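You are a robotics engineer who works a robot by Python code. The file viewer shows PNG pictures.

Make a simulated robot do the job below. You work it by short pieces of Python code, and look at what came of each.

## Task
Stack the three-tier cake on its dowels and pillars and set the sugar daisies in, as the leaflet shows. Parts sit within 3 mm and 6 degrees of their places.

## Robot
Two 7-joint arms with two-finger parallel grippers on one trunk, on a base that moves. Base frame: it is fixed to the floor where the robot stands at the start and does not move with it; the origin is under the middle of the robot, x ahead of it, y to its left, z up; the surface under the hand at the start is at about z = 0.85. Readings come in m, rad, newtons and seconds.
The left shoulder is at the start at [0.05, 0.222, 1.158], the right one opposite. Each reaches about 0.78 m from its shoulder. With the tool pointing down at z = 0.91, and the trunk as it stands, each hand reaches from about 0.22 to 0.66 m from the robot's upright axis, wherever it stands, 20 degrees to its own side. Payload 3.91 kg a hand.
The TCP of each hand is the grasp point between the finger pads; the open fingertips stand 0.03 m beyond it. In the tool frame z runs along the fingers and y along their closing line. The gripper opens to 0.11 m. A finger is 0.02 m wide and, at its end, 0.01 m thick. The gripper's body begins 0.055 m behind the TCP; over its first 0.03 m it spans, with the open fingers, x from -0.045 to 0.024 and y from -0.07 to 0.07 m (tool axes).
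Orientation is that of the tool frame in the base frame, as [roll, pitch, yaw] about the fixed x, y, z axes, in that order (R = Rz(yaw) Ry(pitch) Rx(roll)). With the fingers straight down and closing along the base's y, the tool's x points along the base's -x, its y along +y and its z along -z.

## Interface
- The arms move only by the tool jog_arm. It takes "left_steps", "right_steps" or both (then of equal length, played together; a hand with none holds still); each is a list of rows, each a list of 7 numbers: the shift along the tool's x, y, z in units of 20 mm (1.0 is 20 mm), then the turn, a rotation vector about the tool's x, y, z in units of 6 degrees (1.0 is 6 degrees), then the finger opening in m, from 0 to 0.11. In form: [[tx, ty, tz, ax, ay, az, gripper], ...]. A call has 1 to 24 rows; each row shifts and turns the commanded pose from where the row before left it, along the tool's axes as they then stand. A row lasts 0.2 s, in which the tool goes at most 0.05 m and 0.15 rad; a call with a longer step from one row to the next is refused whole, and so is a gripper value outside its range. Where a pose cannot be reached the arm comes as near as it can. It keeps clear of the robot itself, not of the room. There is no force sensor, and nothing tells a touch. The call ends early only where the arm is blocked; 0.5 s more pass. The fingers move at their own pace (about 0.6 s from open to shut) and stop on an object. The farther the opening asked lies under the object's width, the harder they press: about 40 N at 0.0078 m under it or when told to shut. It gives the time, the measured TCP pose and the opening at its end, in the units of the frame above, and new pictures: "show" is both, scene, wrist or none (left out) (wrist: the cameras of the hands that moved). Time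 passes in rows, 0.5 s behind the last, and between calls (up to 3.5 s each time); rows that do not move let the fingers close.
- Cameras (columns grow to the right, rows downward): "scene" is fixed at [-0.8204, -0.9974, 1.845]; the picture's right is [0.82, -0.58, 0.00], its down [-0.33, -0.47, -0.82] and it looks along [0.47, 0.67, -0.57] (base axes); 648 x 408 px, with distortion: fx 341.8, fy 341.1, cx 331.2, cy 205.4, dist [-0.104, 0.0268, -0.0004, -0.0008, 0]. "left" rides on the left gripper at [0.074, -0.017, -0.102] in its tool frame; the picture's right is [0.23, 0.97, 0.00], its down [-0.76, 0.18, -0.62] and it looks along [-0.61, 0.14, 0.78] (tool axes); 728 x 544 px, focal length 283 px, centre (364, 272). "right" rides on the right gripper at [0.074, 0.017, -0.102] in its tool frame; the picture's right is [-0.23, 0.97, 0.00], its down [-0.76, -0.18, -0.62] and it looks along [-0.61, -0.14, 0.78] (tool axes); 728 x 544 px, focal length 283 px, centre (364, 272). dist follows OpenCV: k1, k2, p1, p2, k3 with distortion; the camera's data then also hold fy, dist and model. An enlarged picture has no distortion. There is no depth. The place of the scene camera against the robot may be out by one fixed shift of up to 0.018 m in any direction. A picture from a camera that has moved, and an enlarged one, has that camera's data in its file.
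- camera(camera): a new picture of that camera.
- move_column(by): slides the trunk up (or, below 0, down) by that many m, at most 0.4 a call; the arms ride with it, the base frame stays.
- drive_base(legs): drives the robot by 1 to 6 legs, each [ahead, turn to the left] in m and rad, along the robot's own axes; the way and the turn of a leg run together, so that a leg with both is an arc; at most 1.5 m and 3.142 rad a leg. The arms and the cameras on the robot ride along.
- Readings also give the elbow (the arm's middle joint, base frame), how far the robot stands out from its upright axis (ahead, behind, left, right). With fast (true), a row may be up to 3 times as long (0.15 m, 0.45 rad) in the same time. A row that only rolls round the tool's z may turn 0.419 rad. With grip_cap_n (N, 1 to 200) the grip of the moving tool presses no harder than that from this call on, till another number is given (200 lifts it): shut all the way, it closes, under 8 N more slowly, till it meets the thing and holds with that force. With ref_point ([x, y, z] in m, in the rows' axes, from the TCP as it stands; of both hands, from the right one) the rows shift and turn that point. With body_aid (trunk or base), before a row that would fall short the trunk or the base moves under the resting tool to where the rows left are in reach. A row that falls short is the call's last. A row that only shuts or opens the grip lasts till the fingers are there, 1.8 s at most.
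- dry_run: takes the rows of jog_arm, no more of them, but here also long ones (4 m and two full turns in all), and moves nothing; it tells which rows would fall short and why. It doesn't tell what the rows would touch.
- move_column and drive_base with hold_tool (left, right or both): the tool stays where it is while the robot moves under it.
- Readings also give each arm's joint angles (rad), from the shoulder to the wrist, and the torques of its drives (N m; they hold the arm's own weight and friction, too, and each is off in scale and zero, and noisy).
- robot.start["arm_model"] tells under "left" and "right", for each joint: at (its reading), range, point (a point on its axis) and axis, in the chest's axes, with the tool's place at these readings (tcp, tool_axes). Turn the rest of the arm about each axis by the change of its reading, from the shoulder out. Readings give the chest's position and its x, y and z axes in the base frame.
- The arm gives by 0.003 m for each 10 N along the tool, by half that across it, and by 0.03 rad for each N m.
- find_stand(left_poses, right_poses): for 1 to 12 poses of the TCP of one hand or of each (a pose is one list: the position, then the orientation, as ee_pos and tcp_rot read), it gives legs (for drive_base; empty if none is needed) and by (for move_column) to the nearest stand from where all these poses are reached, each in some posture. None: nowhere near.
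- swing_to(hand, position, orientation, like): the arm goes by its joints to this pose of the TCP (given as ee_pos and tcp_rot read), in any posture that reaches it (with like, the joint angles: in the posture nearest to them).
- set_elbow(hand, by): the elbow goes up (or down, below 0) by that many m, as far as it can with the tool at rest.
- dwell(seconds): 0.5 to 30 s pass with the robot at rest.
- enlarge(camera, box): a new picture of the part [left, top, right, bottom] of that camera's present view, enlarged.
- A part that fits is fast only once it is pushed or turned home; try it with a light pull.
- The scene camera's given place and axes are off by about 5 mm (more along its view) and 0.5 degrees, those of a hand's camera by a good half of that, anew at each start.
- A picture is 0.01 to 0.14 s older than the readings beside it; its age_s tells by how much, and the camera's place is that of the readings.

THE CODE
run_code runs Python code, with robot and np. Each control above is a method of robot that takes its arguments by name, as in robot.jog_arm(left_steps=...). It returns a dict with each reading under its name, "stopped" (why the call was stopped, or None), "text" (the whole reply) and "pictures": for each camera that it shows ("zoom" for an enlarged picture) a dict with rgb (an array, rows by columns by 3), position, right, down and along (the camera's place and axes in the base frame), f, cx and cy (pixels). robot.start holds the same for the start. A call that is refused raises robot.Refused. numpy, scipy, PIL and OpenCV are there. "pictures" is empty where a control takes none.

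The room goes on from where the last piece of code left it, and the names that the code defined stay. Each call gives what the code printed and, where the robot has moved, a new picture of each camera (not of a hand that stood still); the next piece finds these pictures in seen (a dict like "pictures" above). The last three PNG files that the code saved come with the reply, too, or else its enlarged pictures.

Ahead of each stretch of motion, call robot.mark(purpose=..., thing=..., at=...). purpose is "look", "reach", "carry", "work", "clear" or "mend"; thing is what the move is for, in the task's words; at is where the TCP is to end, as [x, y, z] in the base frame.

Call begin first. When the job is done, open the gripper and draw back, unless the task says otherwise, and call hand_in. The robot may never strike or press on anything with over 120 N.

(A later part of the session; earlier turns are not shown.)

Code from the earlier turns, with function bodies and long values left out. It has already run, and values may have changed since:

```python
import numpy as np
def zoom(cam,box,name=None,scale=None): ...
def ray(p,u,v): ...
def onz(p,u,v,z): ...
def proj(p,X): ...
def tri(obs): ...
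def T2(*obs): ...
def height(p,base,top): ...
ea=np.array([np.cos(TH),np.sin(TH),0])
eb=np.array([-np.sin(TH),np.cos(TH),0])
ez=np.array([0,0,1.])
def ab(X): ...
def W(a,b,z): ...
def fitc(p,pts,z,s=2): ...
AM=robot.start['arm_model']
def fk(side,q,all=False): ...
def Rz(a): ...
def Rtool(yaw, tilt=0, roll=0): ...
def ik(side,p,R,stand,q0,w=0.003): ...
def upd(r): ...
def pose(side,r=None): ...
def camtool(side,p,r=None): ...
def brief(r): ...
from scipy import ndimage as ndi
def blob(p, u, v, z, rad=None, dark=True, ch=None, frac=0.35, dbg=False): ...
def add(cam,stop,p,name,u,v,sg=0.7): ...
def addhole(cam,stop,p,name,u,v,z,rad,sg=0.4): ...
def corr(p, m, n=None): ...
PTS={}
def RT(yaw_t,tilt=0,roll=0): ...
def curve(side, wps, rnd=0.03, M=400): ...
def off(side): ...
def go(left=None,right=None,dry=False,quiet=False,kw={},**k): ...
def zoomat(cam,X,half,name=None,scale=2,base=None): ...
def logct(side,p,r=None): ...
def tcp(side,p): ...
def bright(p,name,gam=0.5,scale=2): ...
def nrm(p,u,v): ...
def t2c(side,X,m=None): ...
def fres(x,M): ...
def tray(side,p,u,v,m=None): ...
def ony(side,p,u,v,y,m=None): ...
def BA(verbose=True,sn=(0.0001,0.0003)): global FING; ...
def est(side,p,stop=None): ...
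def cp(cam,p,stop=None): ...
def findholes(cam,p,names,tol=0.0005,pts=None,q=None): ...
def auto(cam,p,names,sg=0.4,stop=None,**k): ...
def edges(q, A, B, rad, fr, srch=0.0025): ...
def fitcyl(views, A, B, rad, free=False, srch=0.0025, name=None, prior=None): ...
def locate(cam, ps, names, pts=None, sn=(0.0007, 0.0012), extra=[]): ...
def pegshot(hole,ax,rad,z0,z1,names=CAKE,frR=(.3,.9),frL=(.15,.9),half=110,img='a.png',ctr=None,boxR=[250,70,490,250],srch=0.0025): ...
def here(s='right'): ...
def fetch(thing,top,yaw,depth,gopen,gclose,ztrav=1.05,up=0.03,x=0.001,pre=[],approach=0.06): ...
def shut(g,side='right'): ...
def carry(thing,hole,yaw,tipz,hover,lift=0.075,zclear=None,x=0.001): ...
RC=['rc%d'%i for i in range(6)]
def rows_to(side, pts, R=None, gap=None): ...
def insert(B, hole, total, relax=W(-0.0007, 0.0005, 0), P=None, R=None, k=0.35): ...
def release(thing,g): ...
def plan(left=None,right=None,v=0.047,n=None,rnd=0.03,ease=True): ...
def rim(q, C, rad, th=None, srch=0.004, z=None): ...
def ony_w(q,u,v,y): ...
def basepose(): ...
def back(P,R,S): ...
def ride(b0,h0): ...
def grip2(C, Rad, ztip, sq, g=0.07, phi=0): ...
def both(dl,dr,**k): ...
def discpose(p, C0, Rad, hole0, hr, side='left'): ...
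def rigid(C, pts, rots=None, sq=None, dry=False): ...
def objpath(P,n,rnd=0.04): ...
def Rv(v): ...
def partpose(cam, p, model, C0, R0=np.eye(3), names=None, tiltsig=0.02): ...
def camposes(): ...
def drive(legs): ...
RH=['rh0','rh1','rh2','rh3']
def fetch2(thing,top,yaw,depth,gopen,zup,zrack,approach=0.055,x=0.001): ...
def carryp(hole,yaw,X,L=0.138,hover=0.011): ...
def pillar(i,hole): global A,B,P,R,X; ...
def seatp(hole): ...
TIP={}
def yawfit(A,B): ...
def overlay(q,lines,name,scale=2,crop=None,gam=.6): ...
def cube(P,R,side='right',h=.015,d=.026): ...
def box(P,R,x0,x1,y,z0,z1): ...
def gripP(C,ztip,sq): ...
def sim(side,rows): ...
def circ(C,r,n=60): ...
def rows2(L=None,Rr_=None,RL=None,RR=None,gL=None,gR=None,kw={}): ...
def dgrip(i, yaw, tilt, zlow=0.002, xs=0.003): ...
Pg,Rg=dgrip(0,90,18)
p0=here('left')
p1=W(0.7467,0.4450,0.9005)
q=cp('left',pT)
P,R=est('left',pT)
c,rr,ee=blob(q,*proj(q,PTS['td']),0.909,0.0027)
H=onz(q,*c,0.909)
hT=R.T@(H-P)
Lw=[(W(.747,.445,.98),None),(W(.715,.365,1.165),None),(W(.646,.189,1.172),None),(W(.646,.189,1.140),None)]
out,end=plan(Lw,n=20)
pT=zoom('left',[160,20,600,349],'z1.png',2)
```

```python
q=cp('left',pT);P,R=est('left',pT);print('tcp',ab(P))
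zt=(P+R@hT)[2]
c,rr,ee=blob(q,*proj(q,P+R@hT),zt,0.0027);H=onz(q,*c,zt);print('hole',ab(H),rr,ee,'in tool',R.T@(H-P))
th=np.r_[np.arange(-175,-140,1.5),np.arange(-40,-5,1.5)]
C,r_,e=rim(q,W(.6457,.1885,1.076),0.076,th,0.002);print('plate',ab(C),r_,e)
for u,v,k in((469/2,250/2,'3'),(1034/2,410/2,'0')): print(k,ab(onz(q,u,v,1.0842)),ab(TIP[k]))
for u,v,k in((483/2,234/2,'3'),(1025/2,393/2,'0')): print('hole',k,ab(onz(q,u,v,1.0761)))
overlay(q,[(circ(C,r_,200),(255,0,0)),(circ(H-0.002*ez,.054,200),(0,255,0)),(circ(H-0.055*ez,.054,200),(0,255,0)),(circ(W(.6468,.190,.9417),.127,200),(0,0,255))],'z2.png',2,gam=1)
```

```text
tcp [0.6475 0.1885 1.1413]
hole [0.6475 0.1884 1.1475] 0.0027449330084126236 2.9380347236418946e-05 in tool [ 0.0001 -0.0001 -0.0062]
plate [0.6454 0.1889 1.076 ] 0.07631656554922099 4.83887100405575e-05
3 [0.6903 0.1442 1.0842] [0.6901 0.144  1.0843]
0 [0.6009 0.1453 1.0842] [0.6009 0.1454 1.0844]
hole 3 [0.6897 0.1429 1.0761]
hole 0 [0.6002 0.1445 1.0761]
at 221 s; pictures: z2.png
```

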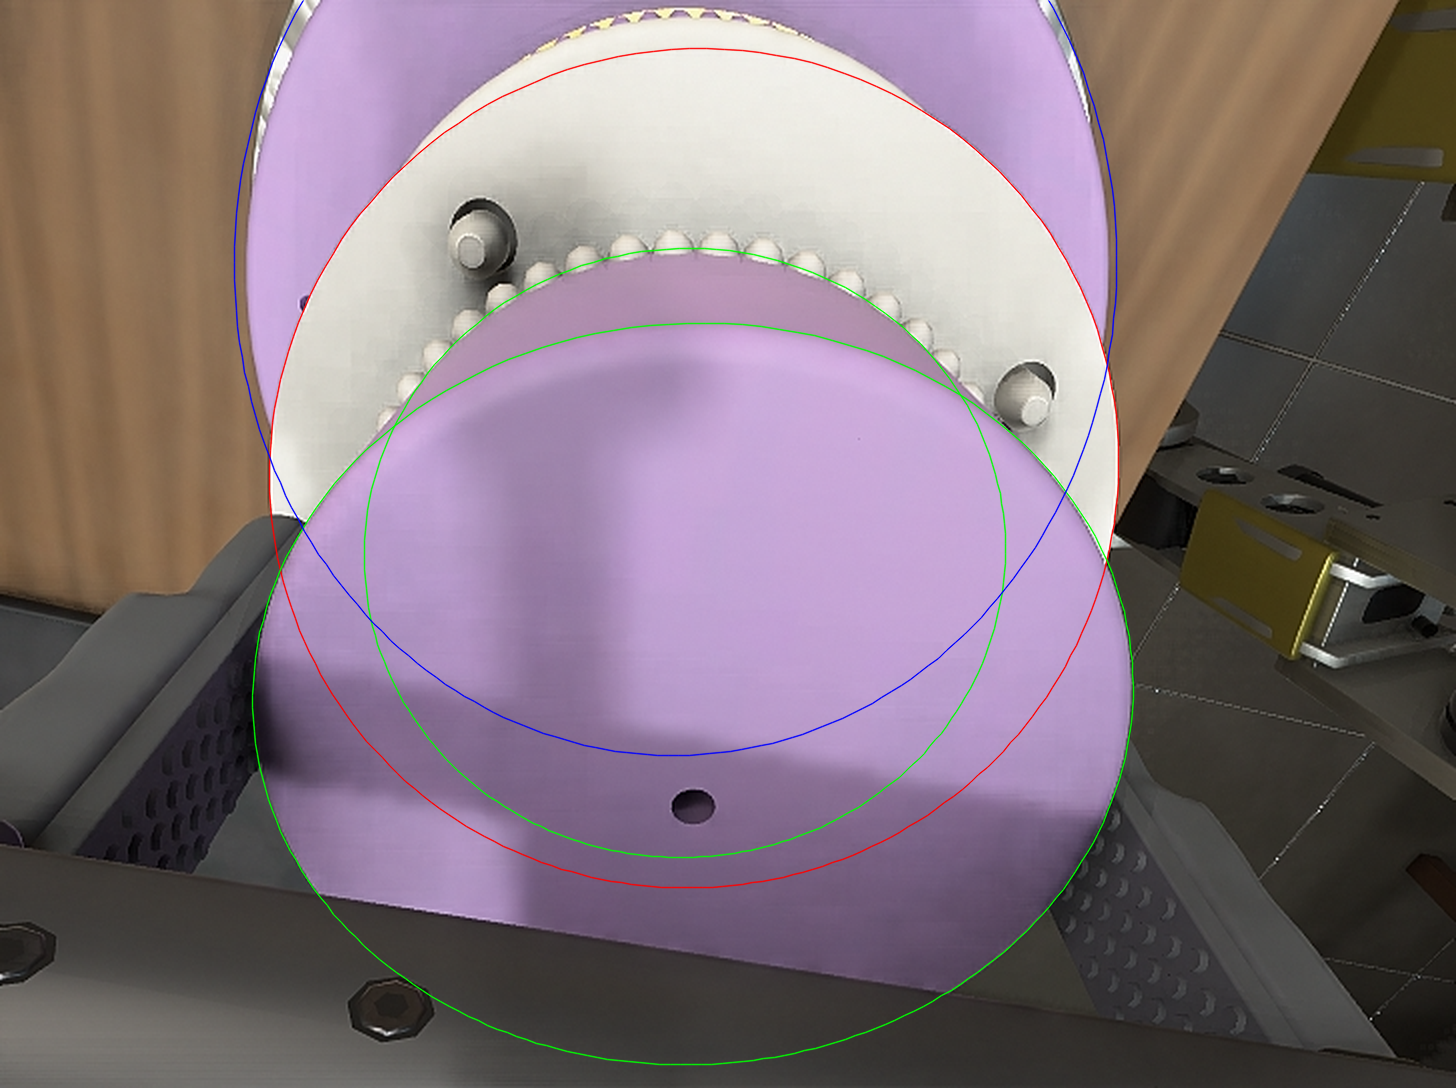

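```python
p0=here('left');d=W(-.0018,.0003,0)
r=rows2([p0+d*f-z*ez for f,z in ((.6,.002),(1,.006),(1,.0105),(1,.0145),(1,.017),(1,.018))])
def toplook():
    pT=zoom('left',[160,20,600,349],'z1.png',2)
    q=cp('left',pT);P,R=est('left',pT);print('tcp',ab(P))
    zt=1.131
    c,rr,ee=blob(q,*proj(q,W(.646,.189,zt)),zt,0.0027);H=onz(q,*c,zt);print('hole',ab(H),rr,ee,'in tool',R.T@(H-P))
    C,r_,e=rim(q,W(.6457,.1885,1.076),0.076,np.r_[np.arange(-165,-135,1.5),np.arange(-45,-15,1.5)],0.002);print('plate',ab(C),r_,e)
    return pT,H
pT,H=toplook()
zoomat('scene',W(.646,.189,1.08),40,'z3.png',1.5)
```

```text
t 222.6 stop 92 left ab [0.6464 0.1881 1.1245] off [ 2.2 -1.2  2.5] [-0.12  0.15  0.07] gap 0.1076 q [ 1.72  0.02 -1.47  1.42 -1.44  1.69 -0.45] tau [12.45, 1.01, 4.7, -0.12, -0.07, -0.13, -0.01]
tcp [0.6464 0.189  1.1253]
hole [0.6463 0.1894 1.131 ] 0.002759651767783711 2.7885611835286274e-05 in tool [-0.0003  0.     -0.0057]
plate [0.6471 0.1889 1.076 ] 0.07620199885461001 3.6912545993639245e-05
at 223 s; pictures: scene, left, z1.png, z3.png
```

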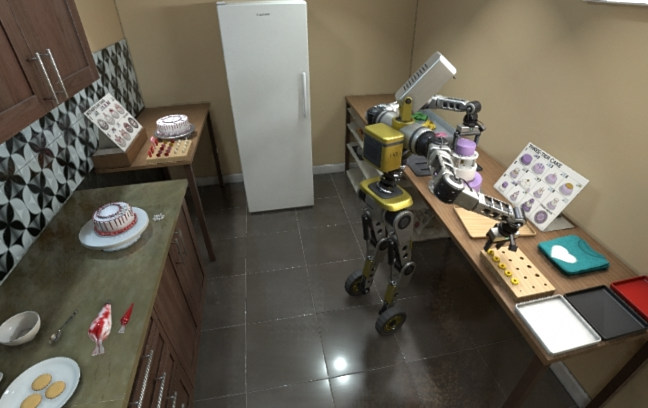

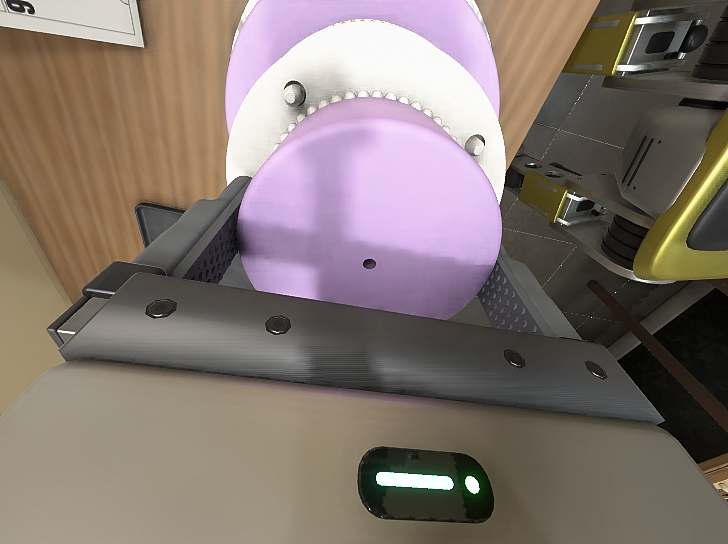

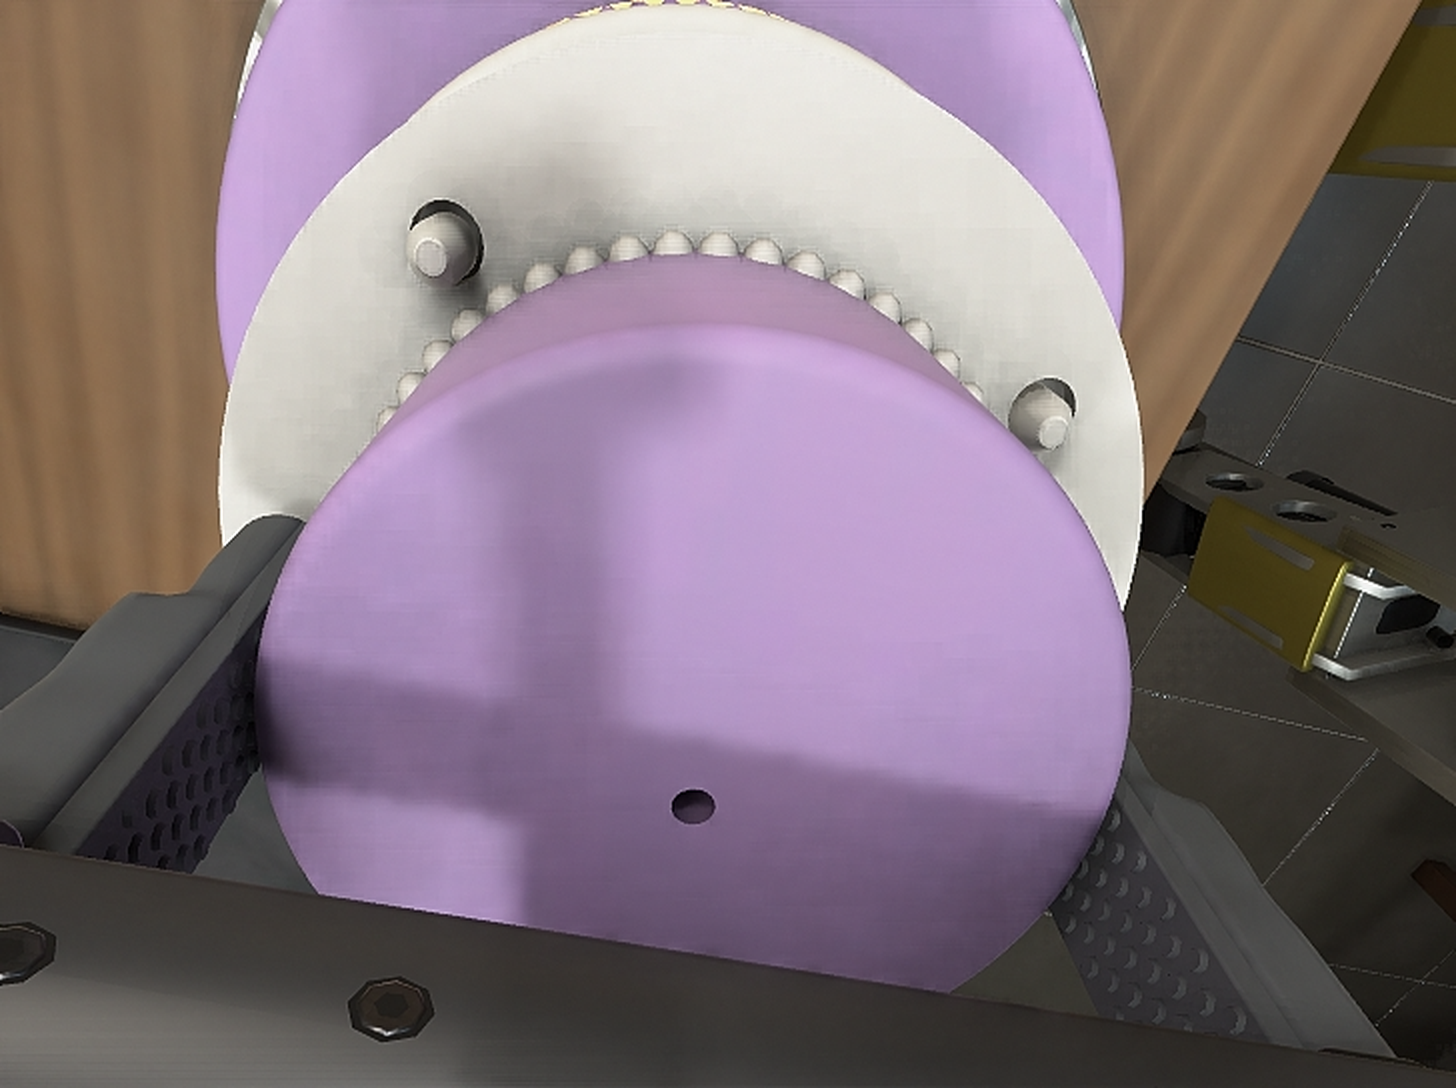

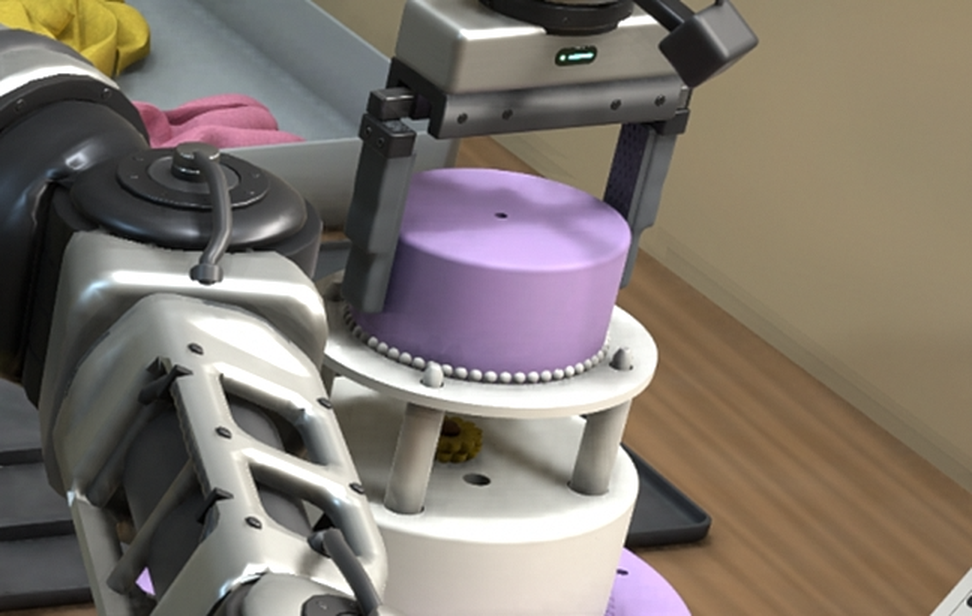

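```python
pT2=zoom('left',[200,0,540,254],'z1.png',2)
for p in (pT,pT2):
    q=cp('left',p)
    C,r_,e=rim(q,W(.6465,.1888,1.076),0.076,np.r_[np.arange(-178,-135,1.5),np.arange(-45,-8,1.5)],0.002);print('plate',ab(C),round(r_,4),e)
    C,r_,e=rim(q,W(.6475,.190,.9395),0.1245,np.r_[np.arange(-150,-128,1.),np.arange(-42,-25,1.)],0.003);print('bottom',ab(C),round(r_,4),e)
q=cp('left',pT)
for u,v,k in((430/2,258/2,'3'),(1051/2,431/2,'0')): print(k,ab(onz(q,u,v,1.0842)),ab(TIP[k]))
for u,v,k in((445/2,240/2,'3'),(1042/2,412/2,'0')): print('hole',k,ab(onz(q,u,v,1.0761)))
print(ab(np.mean([PTS['cd%d'%i] for i in range(4)],0)),ab(np.mean([PTS['cb%d'%i] for i in range(4)],0)),ab(PTS['md@c']))
```

```text
plate [0.6471 0.189  1.076 ] 0.0763 3.457703746250623e-05
bottom [0.6494 0.1908 0.9395] 0.1263 0.00010224475318935944
plate [0.6472 0.1892 1.076 ] 0.0763 4.348007504371976e-05
bottom [0.6482 0.189  0.9395] 0.1242 0.00011948054248309137
3 [0.6918 0.1445 1.0842] [0.6901 0.144  1.0843]
0 [0.603  0.1454 1.0842] [0.6009 0.1454 1.0844]
hole 3 [0.6915 0.1433 1.0761]
hole 0 [0.602  0.1446 1.0761]
[0.6465 0.1899 0.9417] [0.6465 0.1898 0.9417] [0.6458 0.1892 1.0161]
at 223 s; pictures: z1.png
```

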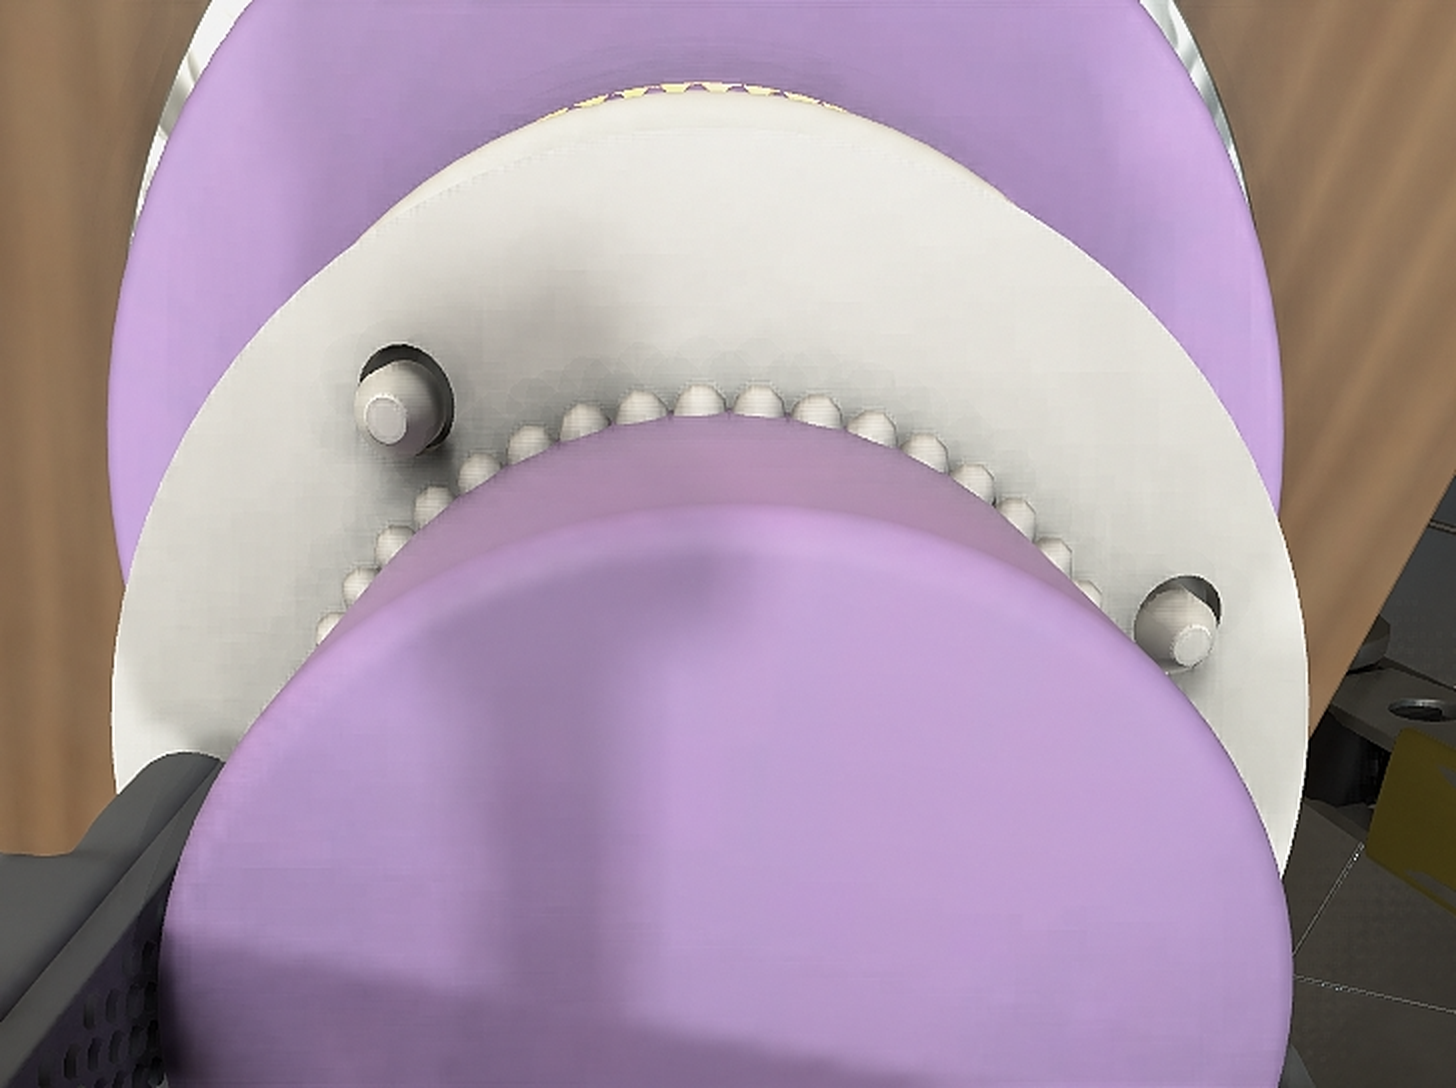

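```python
r=rows2([here('left')+W(.0013,.0003,0)])
pT,H=toplook()
q=cp('left',pT)
C,r_,e=rim(q,W(.6465,.1888,1.076),0.076,np.r_[np.arange(-178,-135,1.5),np.arange(-45,-8,1.5)],0.002);print('plate',ab(C),round(r_,4),e,'tier-plate',ab(H-C)*1000)
```

```text
t 223.0 stop 93 left ab [0.647  0.1879 1.1245] off [ 1.5 -1.7  2.5] [-0.12  0.15  0.07] gap 0.1076 q [ 1.72  0.02 -1.47  1.41 -1.44  1.69 -0.45] tau [13.23, -0.18, 4.75, -0.96, -0.07, -0.04, -0.05]
tcp [0.647  0.1889 1.1253]
hole [0.6469 0.1892 1.131 ] 0.0027592519237303642 3.0226799283622312e-05 in tool [-0.0003  0.     -0.0057]
plate [0.6477 0.1887 1.076 ] 0.07619168359093803 3.71578826411853e-05
plate [0.6477 0.189  1.076 ] 0.0764 3.8124172958772795e-05 tier-plate [-0.7503  0.2005 55.    ]
at 223 s; pictures: scene, z1.png
```

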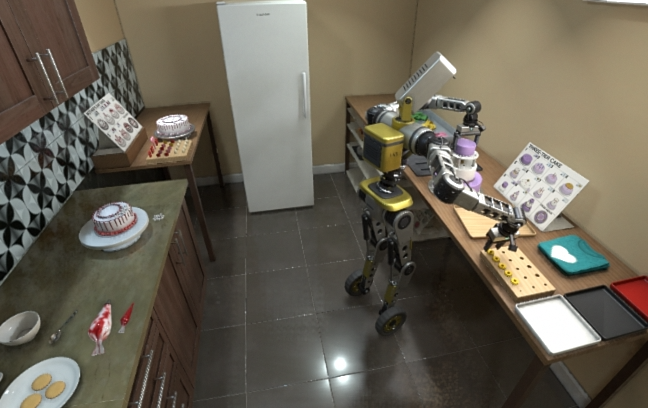

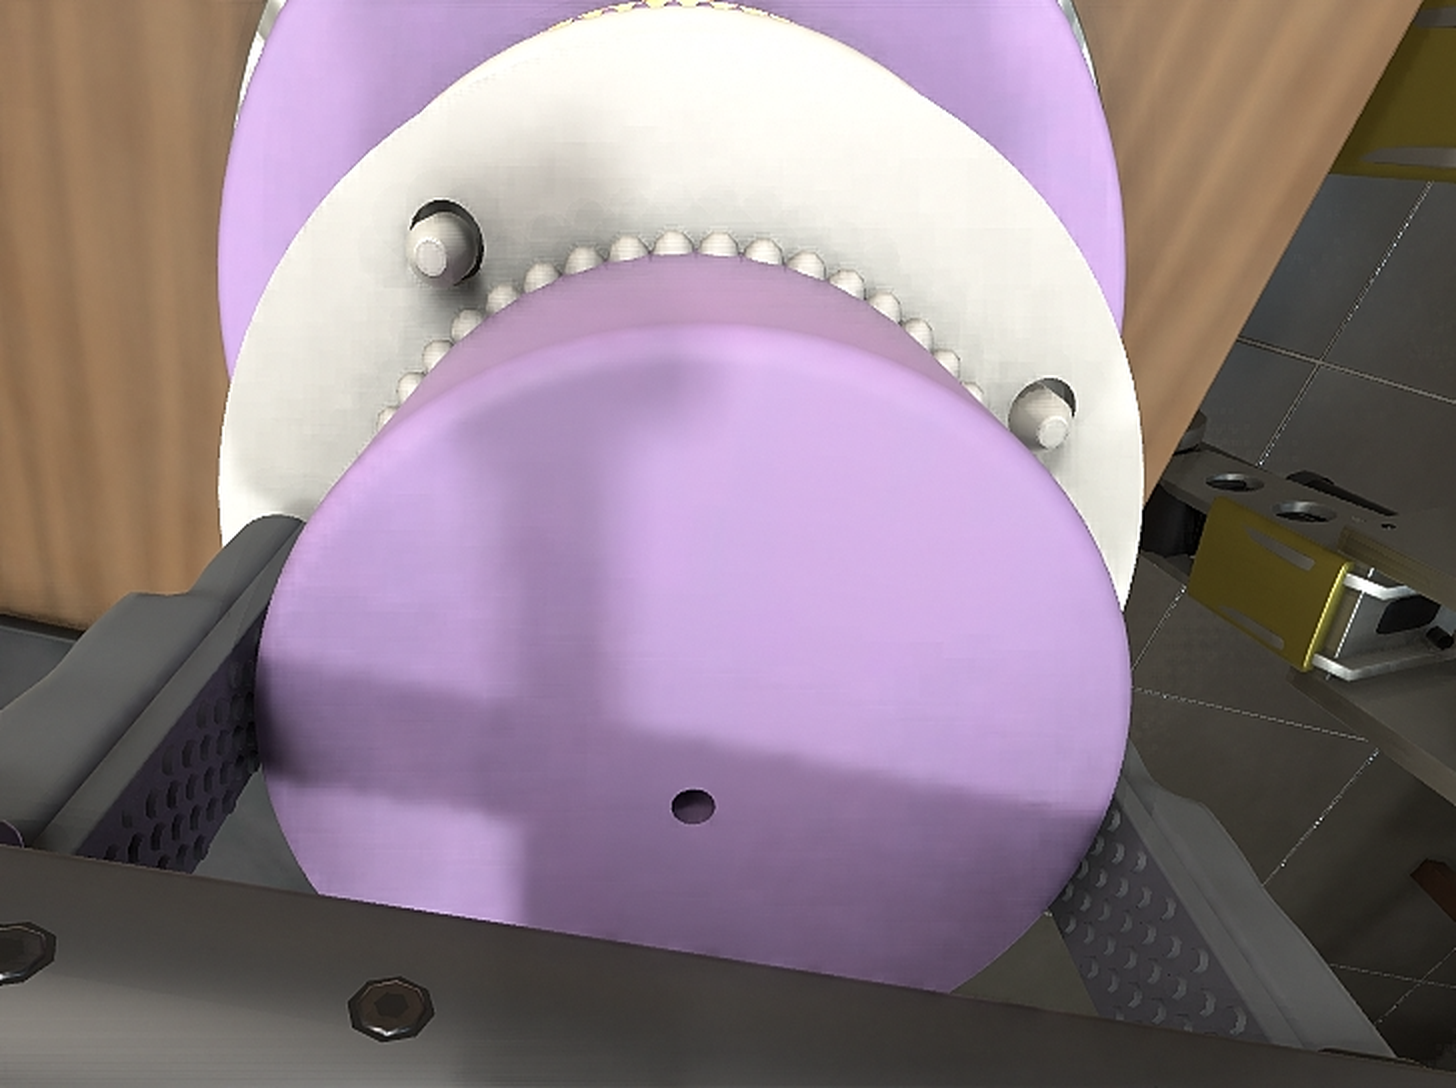

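```python
robot.mark(purpose='clear',thing='top tier',at=[float(x) for x in here('left')+W(0,.07,.03)])
r=go(left=[(None,None,0.11)],n=1)
pT,H=toplook()
p0=here('left')
r=rows2([p0+W(0,b,z) for b,z in((.005,.001),(.016,.003),(.034,.009),(.056,.02),(.07,.03))])
pT=zoom('left',[110,0,690,434],'z1.png',2)
```

```text
t 223.6 stop 94 left ab [0.6473 0.1887 1.1232] off mm [ 1.8 -0.9  1.2] deg [-0.12  0.15  0.07] gap 0.1103 q [ 1.71  0.02 -1.48  1.42 -1.44  1.69 -0.45] tau [13.14, 1.19, 5.82, -0.23, 0.06, -0.05, -0.02] chest [0.269, 0.0263, 1.2319]
tcp [0.6471 0.19   1.1227]
hole [0.6462 0.1892 1.131 ] 0.002761880941257603 3.325433427695283e-05 in tool [ 0.0007  0.0009 -0.0083]
plate [0.6469 0.1892 1.076 ] 0.07604657849740237 4.187436103454678e-05
t 225.0 stop 95 left ab [0.6476 0.2593 1.1545] off [ 2.1 -0.3  2.5] [-0.17  0.09  0.02] gap 0.1103 q [ 1.75  0.21 -1.43  1.5  -1.4   1.75 -0.55] tau [14.33, -0.44, 5.62, -0.93, 0.03, 0.07, 0.03]
at 225 s; pictures: scene, left, z1.png
```

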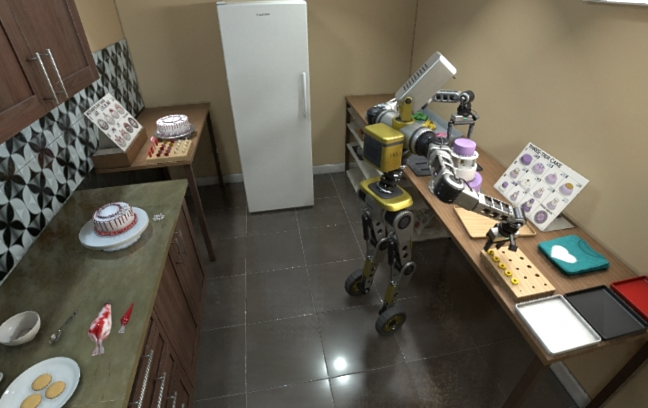

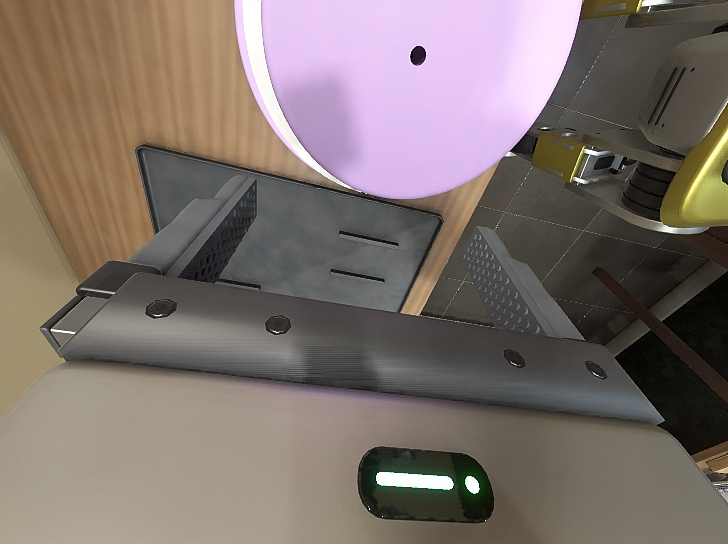

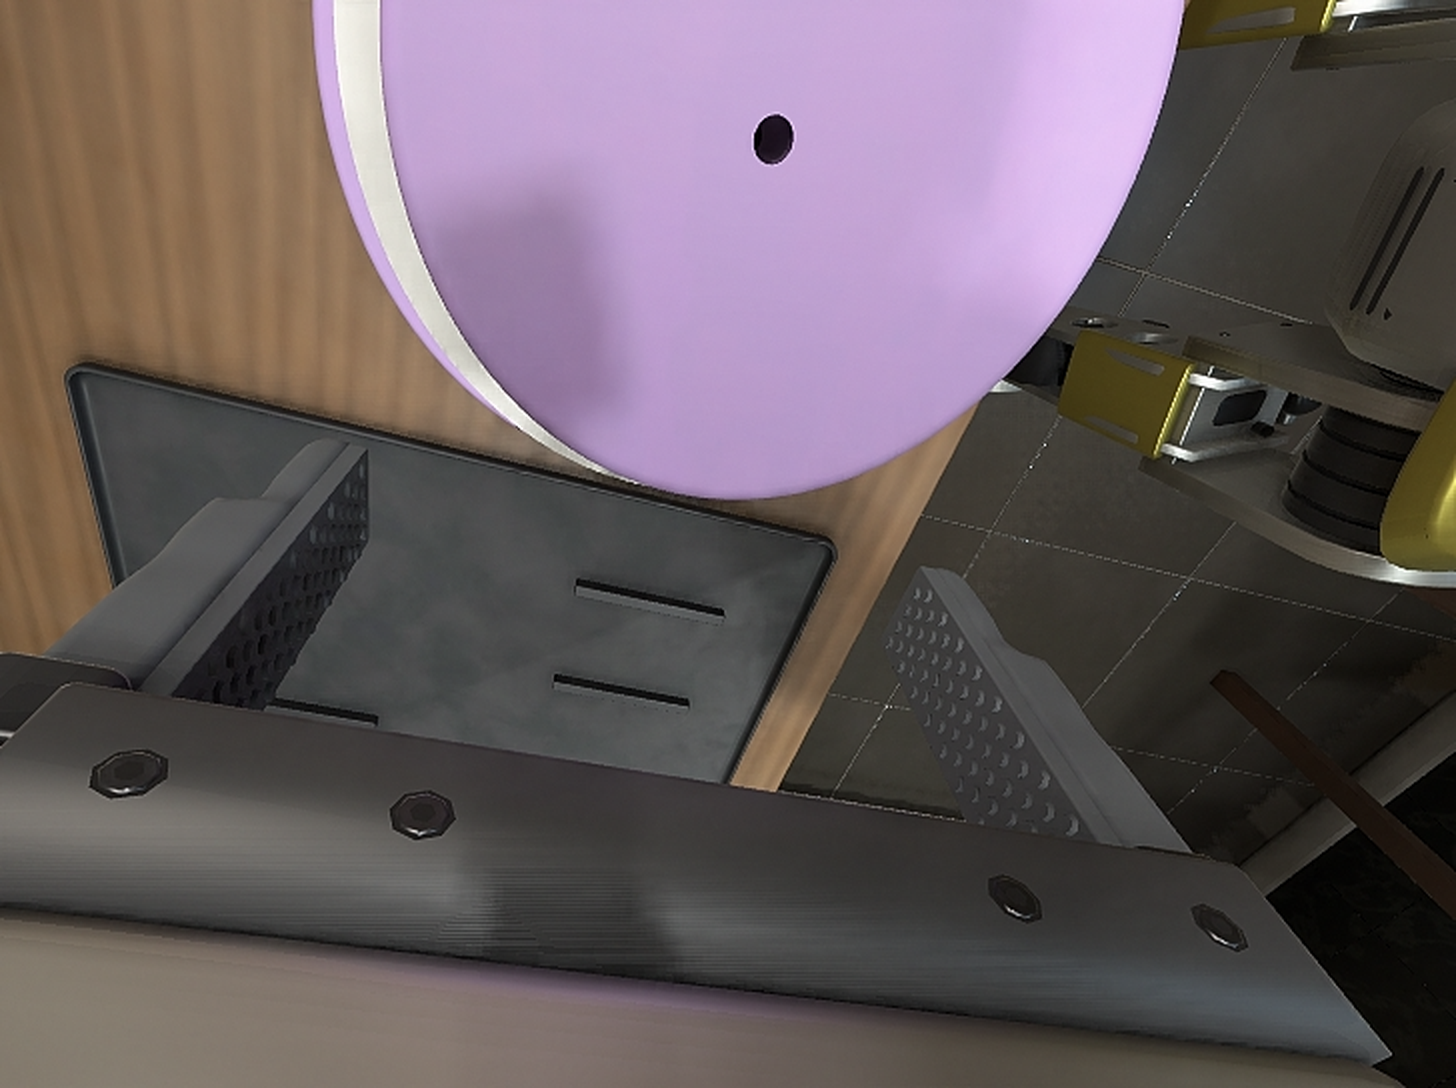

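```python
pT=zoom('left',[200,0,600,299])
q=cp('left',pT)
c,rr,ee=blob(q,*proj(q,W(.646,.189,1.131)),1.131,0.0027);H=onz(q,*c,1.131);print('hole',ab(H),rr,ee)
C,r_,e=rim(q,np.r_[H[:2],1.129],0.054,np.arange(0,180,3.),0.002);print('top rim',ab(C),r_,e)
def arc(q,C,rad,th,srch=.003):
    im=ndi.gaussian_filter(q['rgb'].astype(float),(0.8,0.8,0));o=[]
    for t in np.radians(th):
        rr=np.linspace(rad-srch,rad+srch,121);e=np.cos(t)*ea+np.sin(t)*eb;uv=proj(q,C+rr[:,None]*e)
        val=np.stack([ndi.map_coordinates(im[...,c],[uv[:,1]-.5,uv[:,0]-.5],order=1) for c in range(3)],-1)
        g=np.linalg.norm(ndi.gaussian_filter1d(val,1.5,axis=0,order=1),axis=1);o.append(rr[g.argmax()])
    return (np.array(o)*1000).round(1)
print('plate radius about the tier axis',arc(q,np.r_[H[:2],1.076],.076,np.arange(-5,55,8.)))
print('bottom',arc(q,np.r_[H[:2],.939],.125,np.arange(-5,45,8.),.005))
PTS['td']=H.copy()
Robs=RT(112,-80);Pobs=W(.50,.55,1.13)
Lw=[(W(.63,.34,1.17),RT(92,-12),.10),(Pobs,Robs,.09)]
go(left=Lw,dry=True)
stand=(0.269,0.0263,-0.1225,1.2319)
q0=np.array(r['left_joint angles'])
out,end=plan(Lw)
for p,R in sim('left',out['left_steps']):
    q0,e,el=ik('left',p,R,stand,q0);print(ab(p),q0.round(2),round(e,4),ab(el))
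print(AM['left']['range'],AM['right']['range'])
```

```text
hole [0.6455 0.1887 1.131 ] 0.0027602214349796146 1.4885393662361895e-05
top rim [0.6455 0.1886 1.129 ] 0.054047555839918646 4.952377871280528e-05
plate radius about the tier axis [73.  76.2 76.2 76.1 76.  78.9 78.2 77.4]
bottom [120.  125.7 125.8 125.7 125.8 125.7 125.6]
14 rows; every row is in reach
[0.6422 0.2765 1.1558] [ 1.74  0.29 -1.41  1.55 -1.39  1.74 -0.57] 0.0 [0.4708 0.5088 1.2833]
[0.6357 0.3104 1.1634] [ 1.71  0.42 -1.36  1.6  -1.35  1.72 -0.62] 0.0 [0.4492 0.5429 1.2755]
[0.6255 0.3458 1.168 ] [ 1.67  0.58 -1.31  1.66 -1.3   1.68 -0.68] 0.0 [0.4198 0.5776 1.2628]
[0.6118 0.3694 1.1644] [ 1.6   0.73 -1.25  1.74 -1.25  1.61 -0.72] 0.0 [0.3868 0.6059 1.2461]
[0.5978 0.392  1.1601] [ 1.53  0.87 -1.2   1.8  -1.18  1.52 -0.78] 0.0 [0.3505 0.6279 1.2309]
[0.5838 0.4146 1.1558] [ 1.45  1.   -1.16  1.84 -1.1   1.44 -0.86] 0.0 [0.3122 0.6436 1.2188]
[0.5698 0.4372 1.1515] [ 1.36  1.13 -1.12  1.85 -0.99  1.36 -0.98] 0.0 [0.274  0.6533 1.2111]
[0.5558 0.4598 1.1472] [ 1.27  1.25 -1.1   1.85 -0.85  1.3  -1.11] 0.0 [0.2383 0.6579 1.2084]
[0.5418 0.4824 1.1429] [ 1.19  1.35 -1.09  1.82 -0.69  1.26 -1.27] 0.0 [0.2076 0.6586 1.21  ]
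[0.5278 0.505  1.1386] [ 1.11  1.44 -1.11  1.78 -0.52  1.25 -1.44] 0.0 [0.1834 0.6572 1.2142]
[0.5159 0.5242 1.1349] [ 1.05  1.49 -1.14  1.73 -0.36  1.27 -1.58] 0.0 [0.1686 0.6553 1.2182]
[0.5073 0.5382 1.1322] [ 1.01  1.52 -1.16  1.69 -0.26  1.3  -1.67] 0.0 [0.1608 0.6541 1.2206]
[0.502  0.5468 1.1306] [ 0.99  1.53 -1.18  1.66 -0.19  1.33 -1.72] 0.0 [0.1573 0.6534 1.2216]
[0.5  0.55 1.13] [ 0.98  1.53 -1.19  1.65 -0.17  1.34 -1.74] 0.0 [0.1562 0.6532 1.222 ]
[[-1.15192, 2.96706], [-0.40143, 2.56563], [-2.56563, 2.56563], [0.03491, 2.51327], [-2.86234, 2.86234], [-2.00713, 2.00713], [-3.00197, 3.00197]] [[-1.15192, 2.96706], [-0.40143, 2.56563], [-2.56563, 2.56563], [0.03491, 2.51327], [-2.86234, 2.86234], [-2.00713, 2.00713], [-3.00197, 3.00197]]
at 225 s; pictures: scene, 397_zoom.png
```

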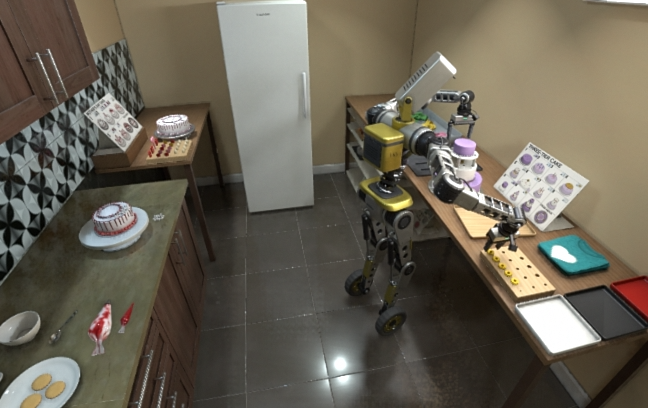

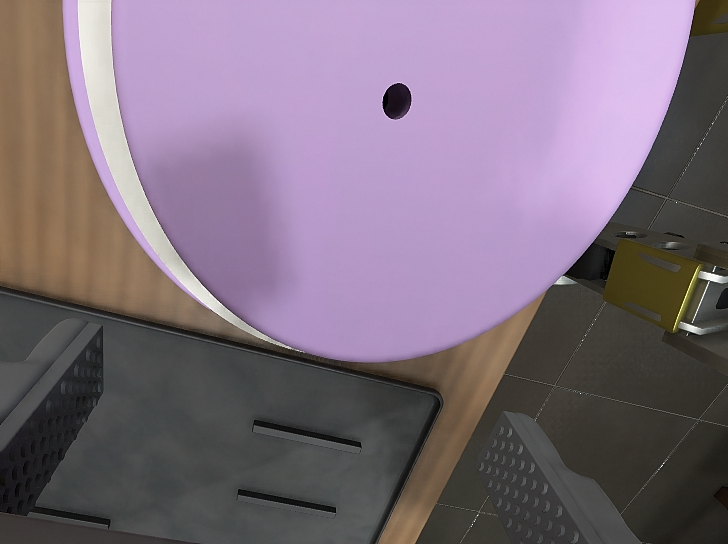

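```python
robot.mark(purpose='clear',thing='top tier',at=[float(x) for x in Pobs])
r=go(left=[(W(.63,.34,1.17),RT(92,-12),.11),(Pobs,Robs,.11)])
pl_=zoomat('left',W(.646,.189,1.02),130,'z1.png',2)
pr=zoom('right',[150,60,490,314],'z2.png',2)
qr,=locate('right',[pr],RC+RH)
P,R=est('right',pr);print('tcp',ab(P),'cmd',ab(here()),'want',ab(Pg+.022*ez))
```

```text
t 228.1 stop 96 left ab [0.5026 0.5491 1.1318] off mm [ 2.6 -0.9  1.8] deg [ 0.01 -0.14  0.15] gap 0.1103 q [ 0.93  1.53 -1.13  1.66 -0.17  1.33 -1.73] tau [6.73, 6.12, 5.81, 0.22, 0.94, 0.19, 0.04] chest [0.2702, 0.0261, 1.2311]
  right ['rc1', 'rh0', 'rh1'] noise [-0.   0.2  0.  -0.2  0.  -0.6] rms 0.51
tcp [ 0.509  -0.3607  0.9354] cmd [ 0.5122 -0.3593  0.9374] want [ 0.5122 -0.3593  0.9374]
at 228 s; pictures: scene, left, z1.png, z2.png
```

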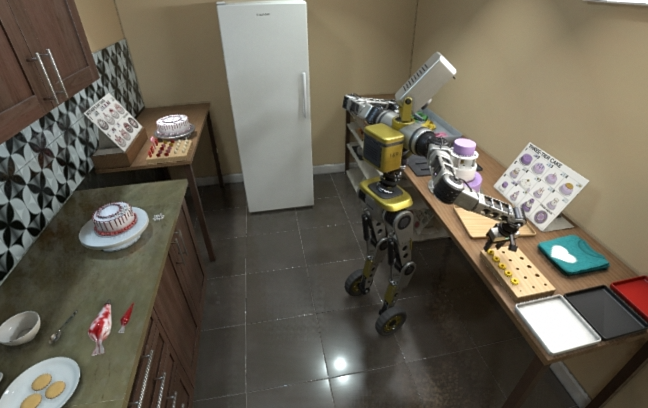

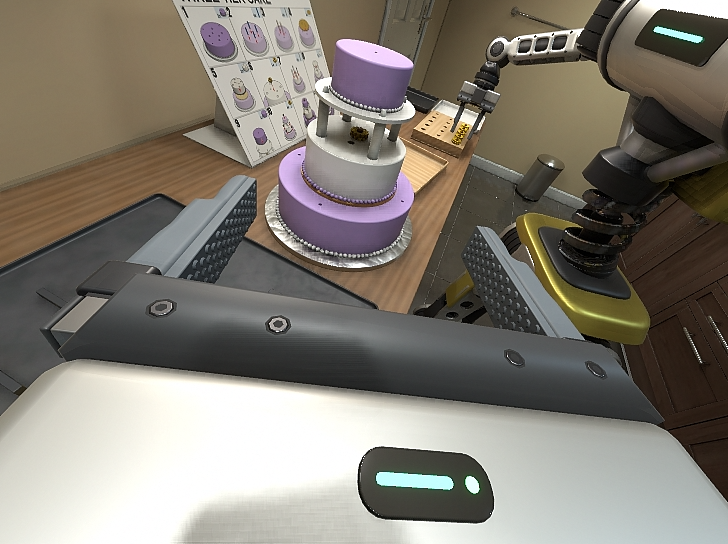

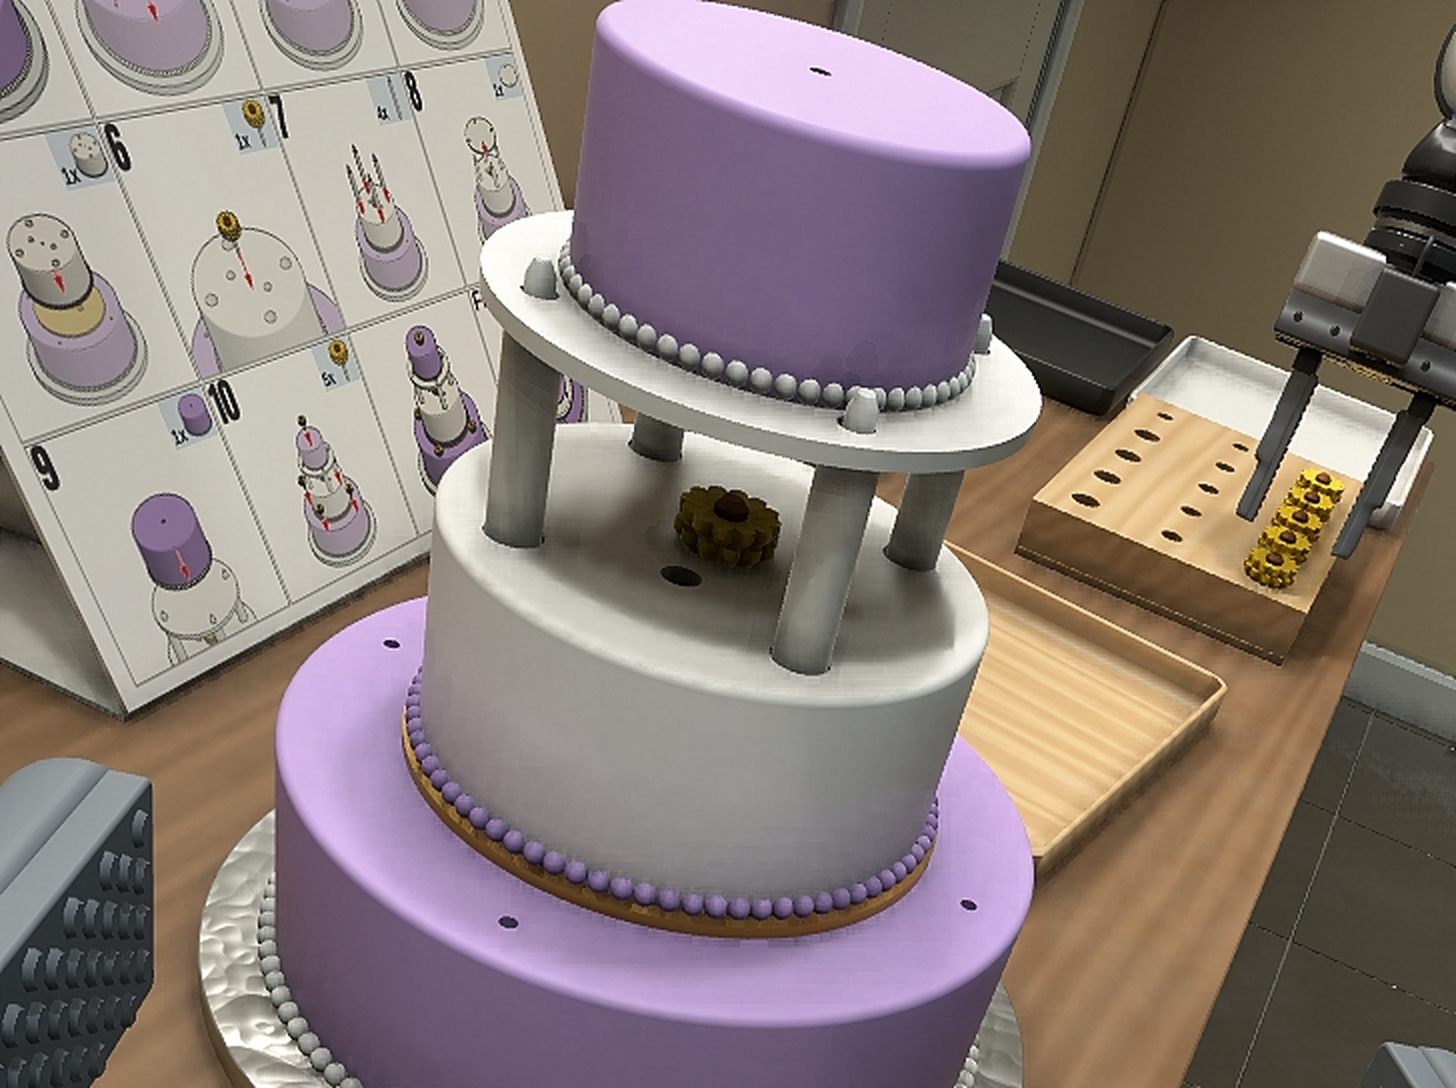

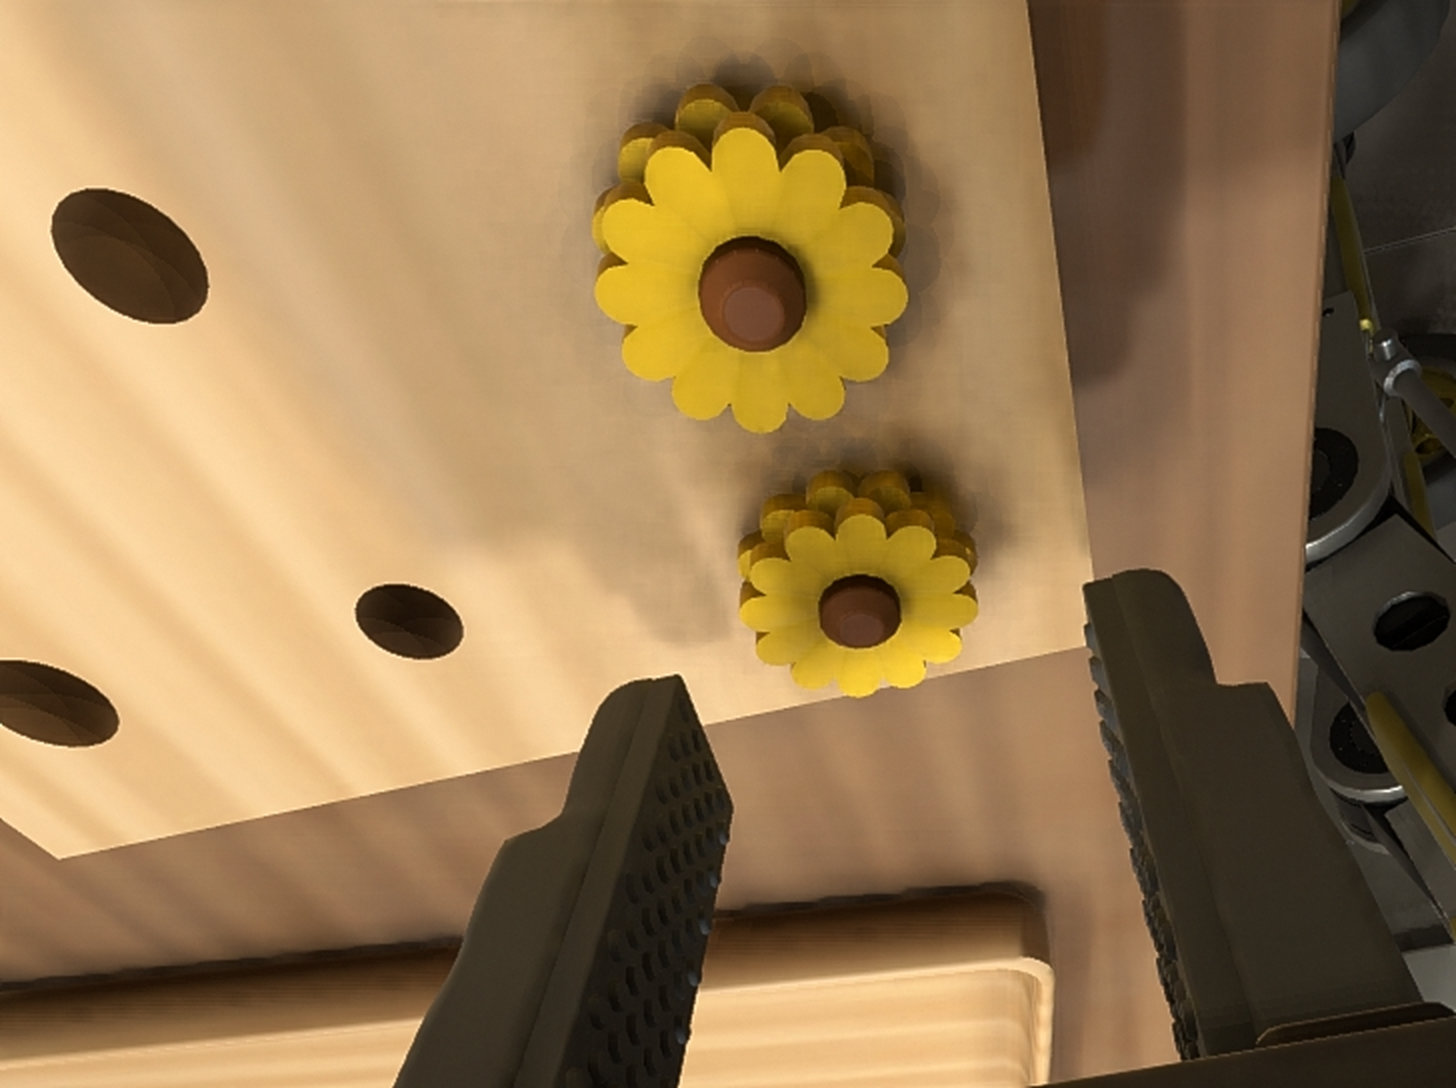

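```python
print('rc0 px',proj(qr,PTS['rc0'])*2,'rc1',proj(qr,PTS['rc1'])*2)
def dreach(Pg,P,k=(0.9,0.9,0.8)):
    e=ab(P-here());tgt=Pg-W(*(e*np.array(k)));p0=here();d=tgt-p0
    robot.mark(purpose='reach',thing='sugar daisy',at=[float(x) for x in Pg])
    return rows2(None,[p0+d*[fx,fx,fz] for fx,fz in((.7,.3),(1,.75),(1,1))])
r=dreach(Pg,P)
pr=zoom('right',[190,60,510,299],'z2.png',2)
qr,=locate('right',[pr],RC+RH)
P,R=est('right',pr);print('tcp',ab(P),'want',ab(Pg),'err',ab(P-Pg)*1000)
zoomat('left',PTS['rc0'],40,'z1.png',1)
```

```text
rc0 px [860.3771 612.4231] rc1 [754.2624 296.1318]
t 229.1 stop 97 right ab [ 0.514  -0.3579  0.9152] off [-1.1  0.2 -1.7] [ 0.16  0.03 -0.09] gap 0.0456 q [ 1.6   2.23 -2.03  1.71  1.82 -1.23 -1.89] tau [-2.84, -0.87, 4.01, 0.73, 0.26, 0.01, -0.05]
  right ['rh0'] noise [ 0.7  0.   0.3 -0.   0.3  0. ] rms 0.09
tcp [ 0.5129 -0.3587  0.9148] want [ 0.5122 -0.3593  0.9154] err [ 0.704   0.6595 -0.5778]
at 229 s; pictures: scene, right, z2.png, z1.png
```

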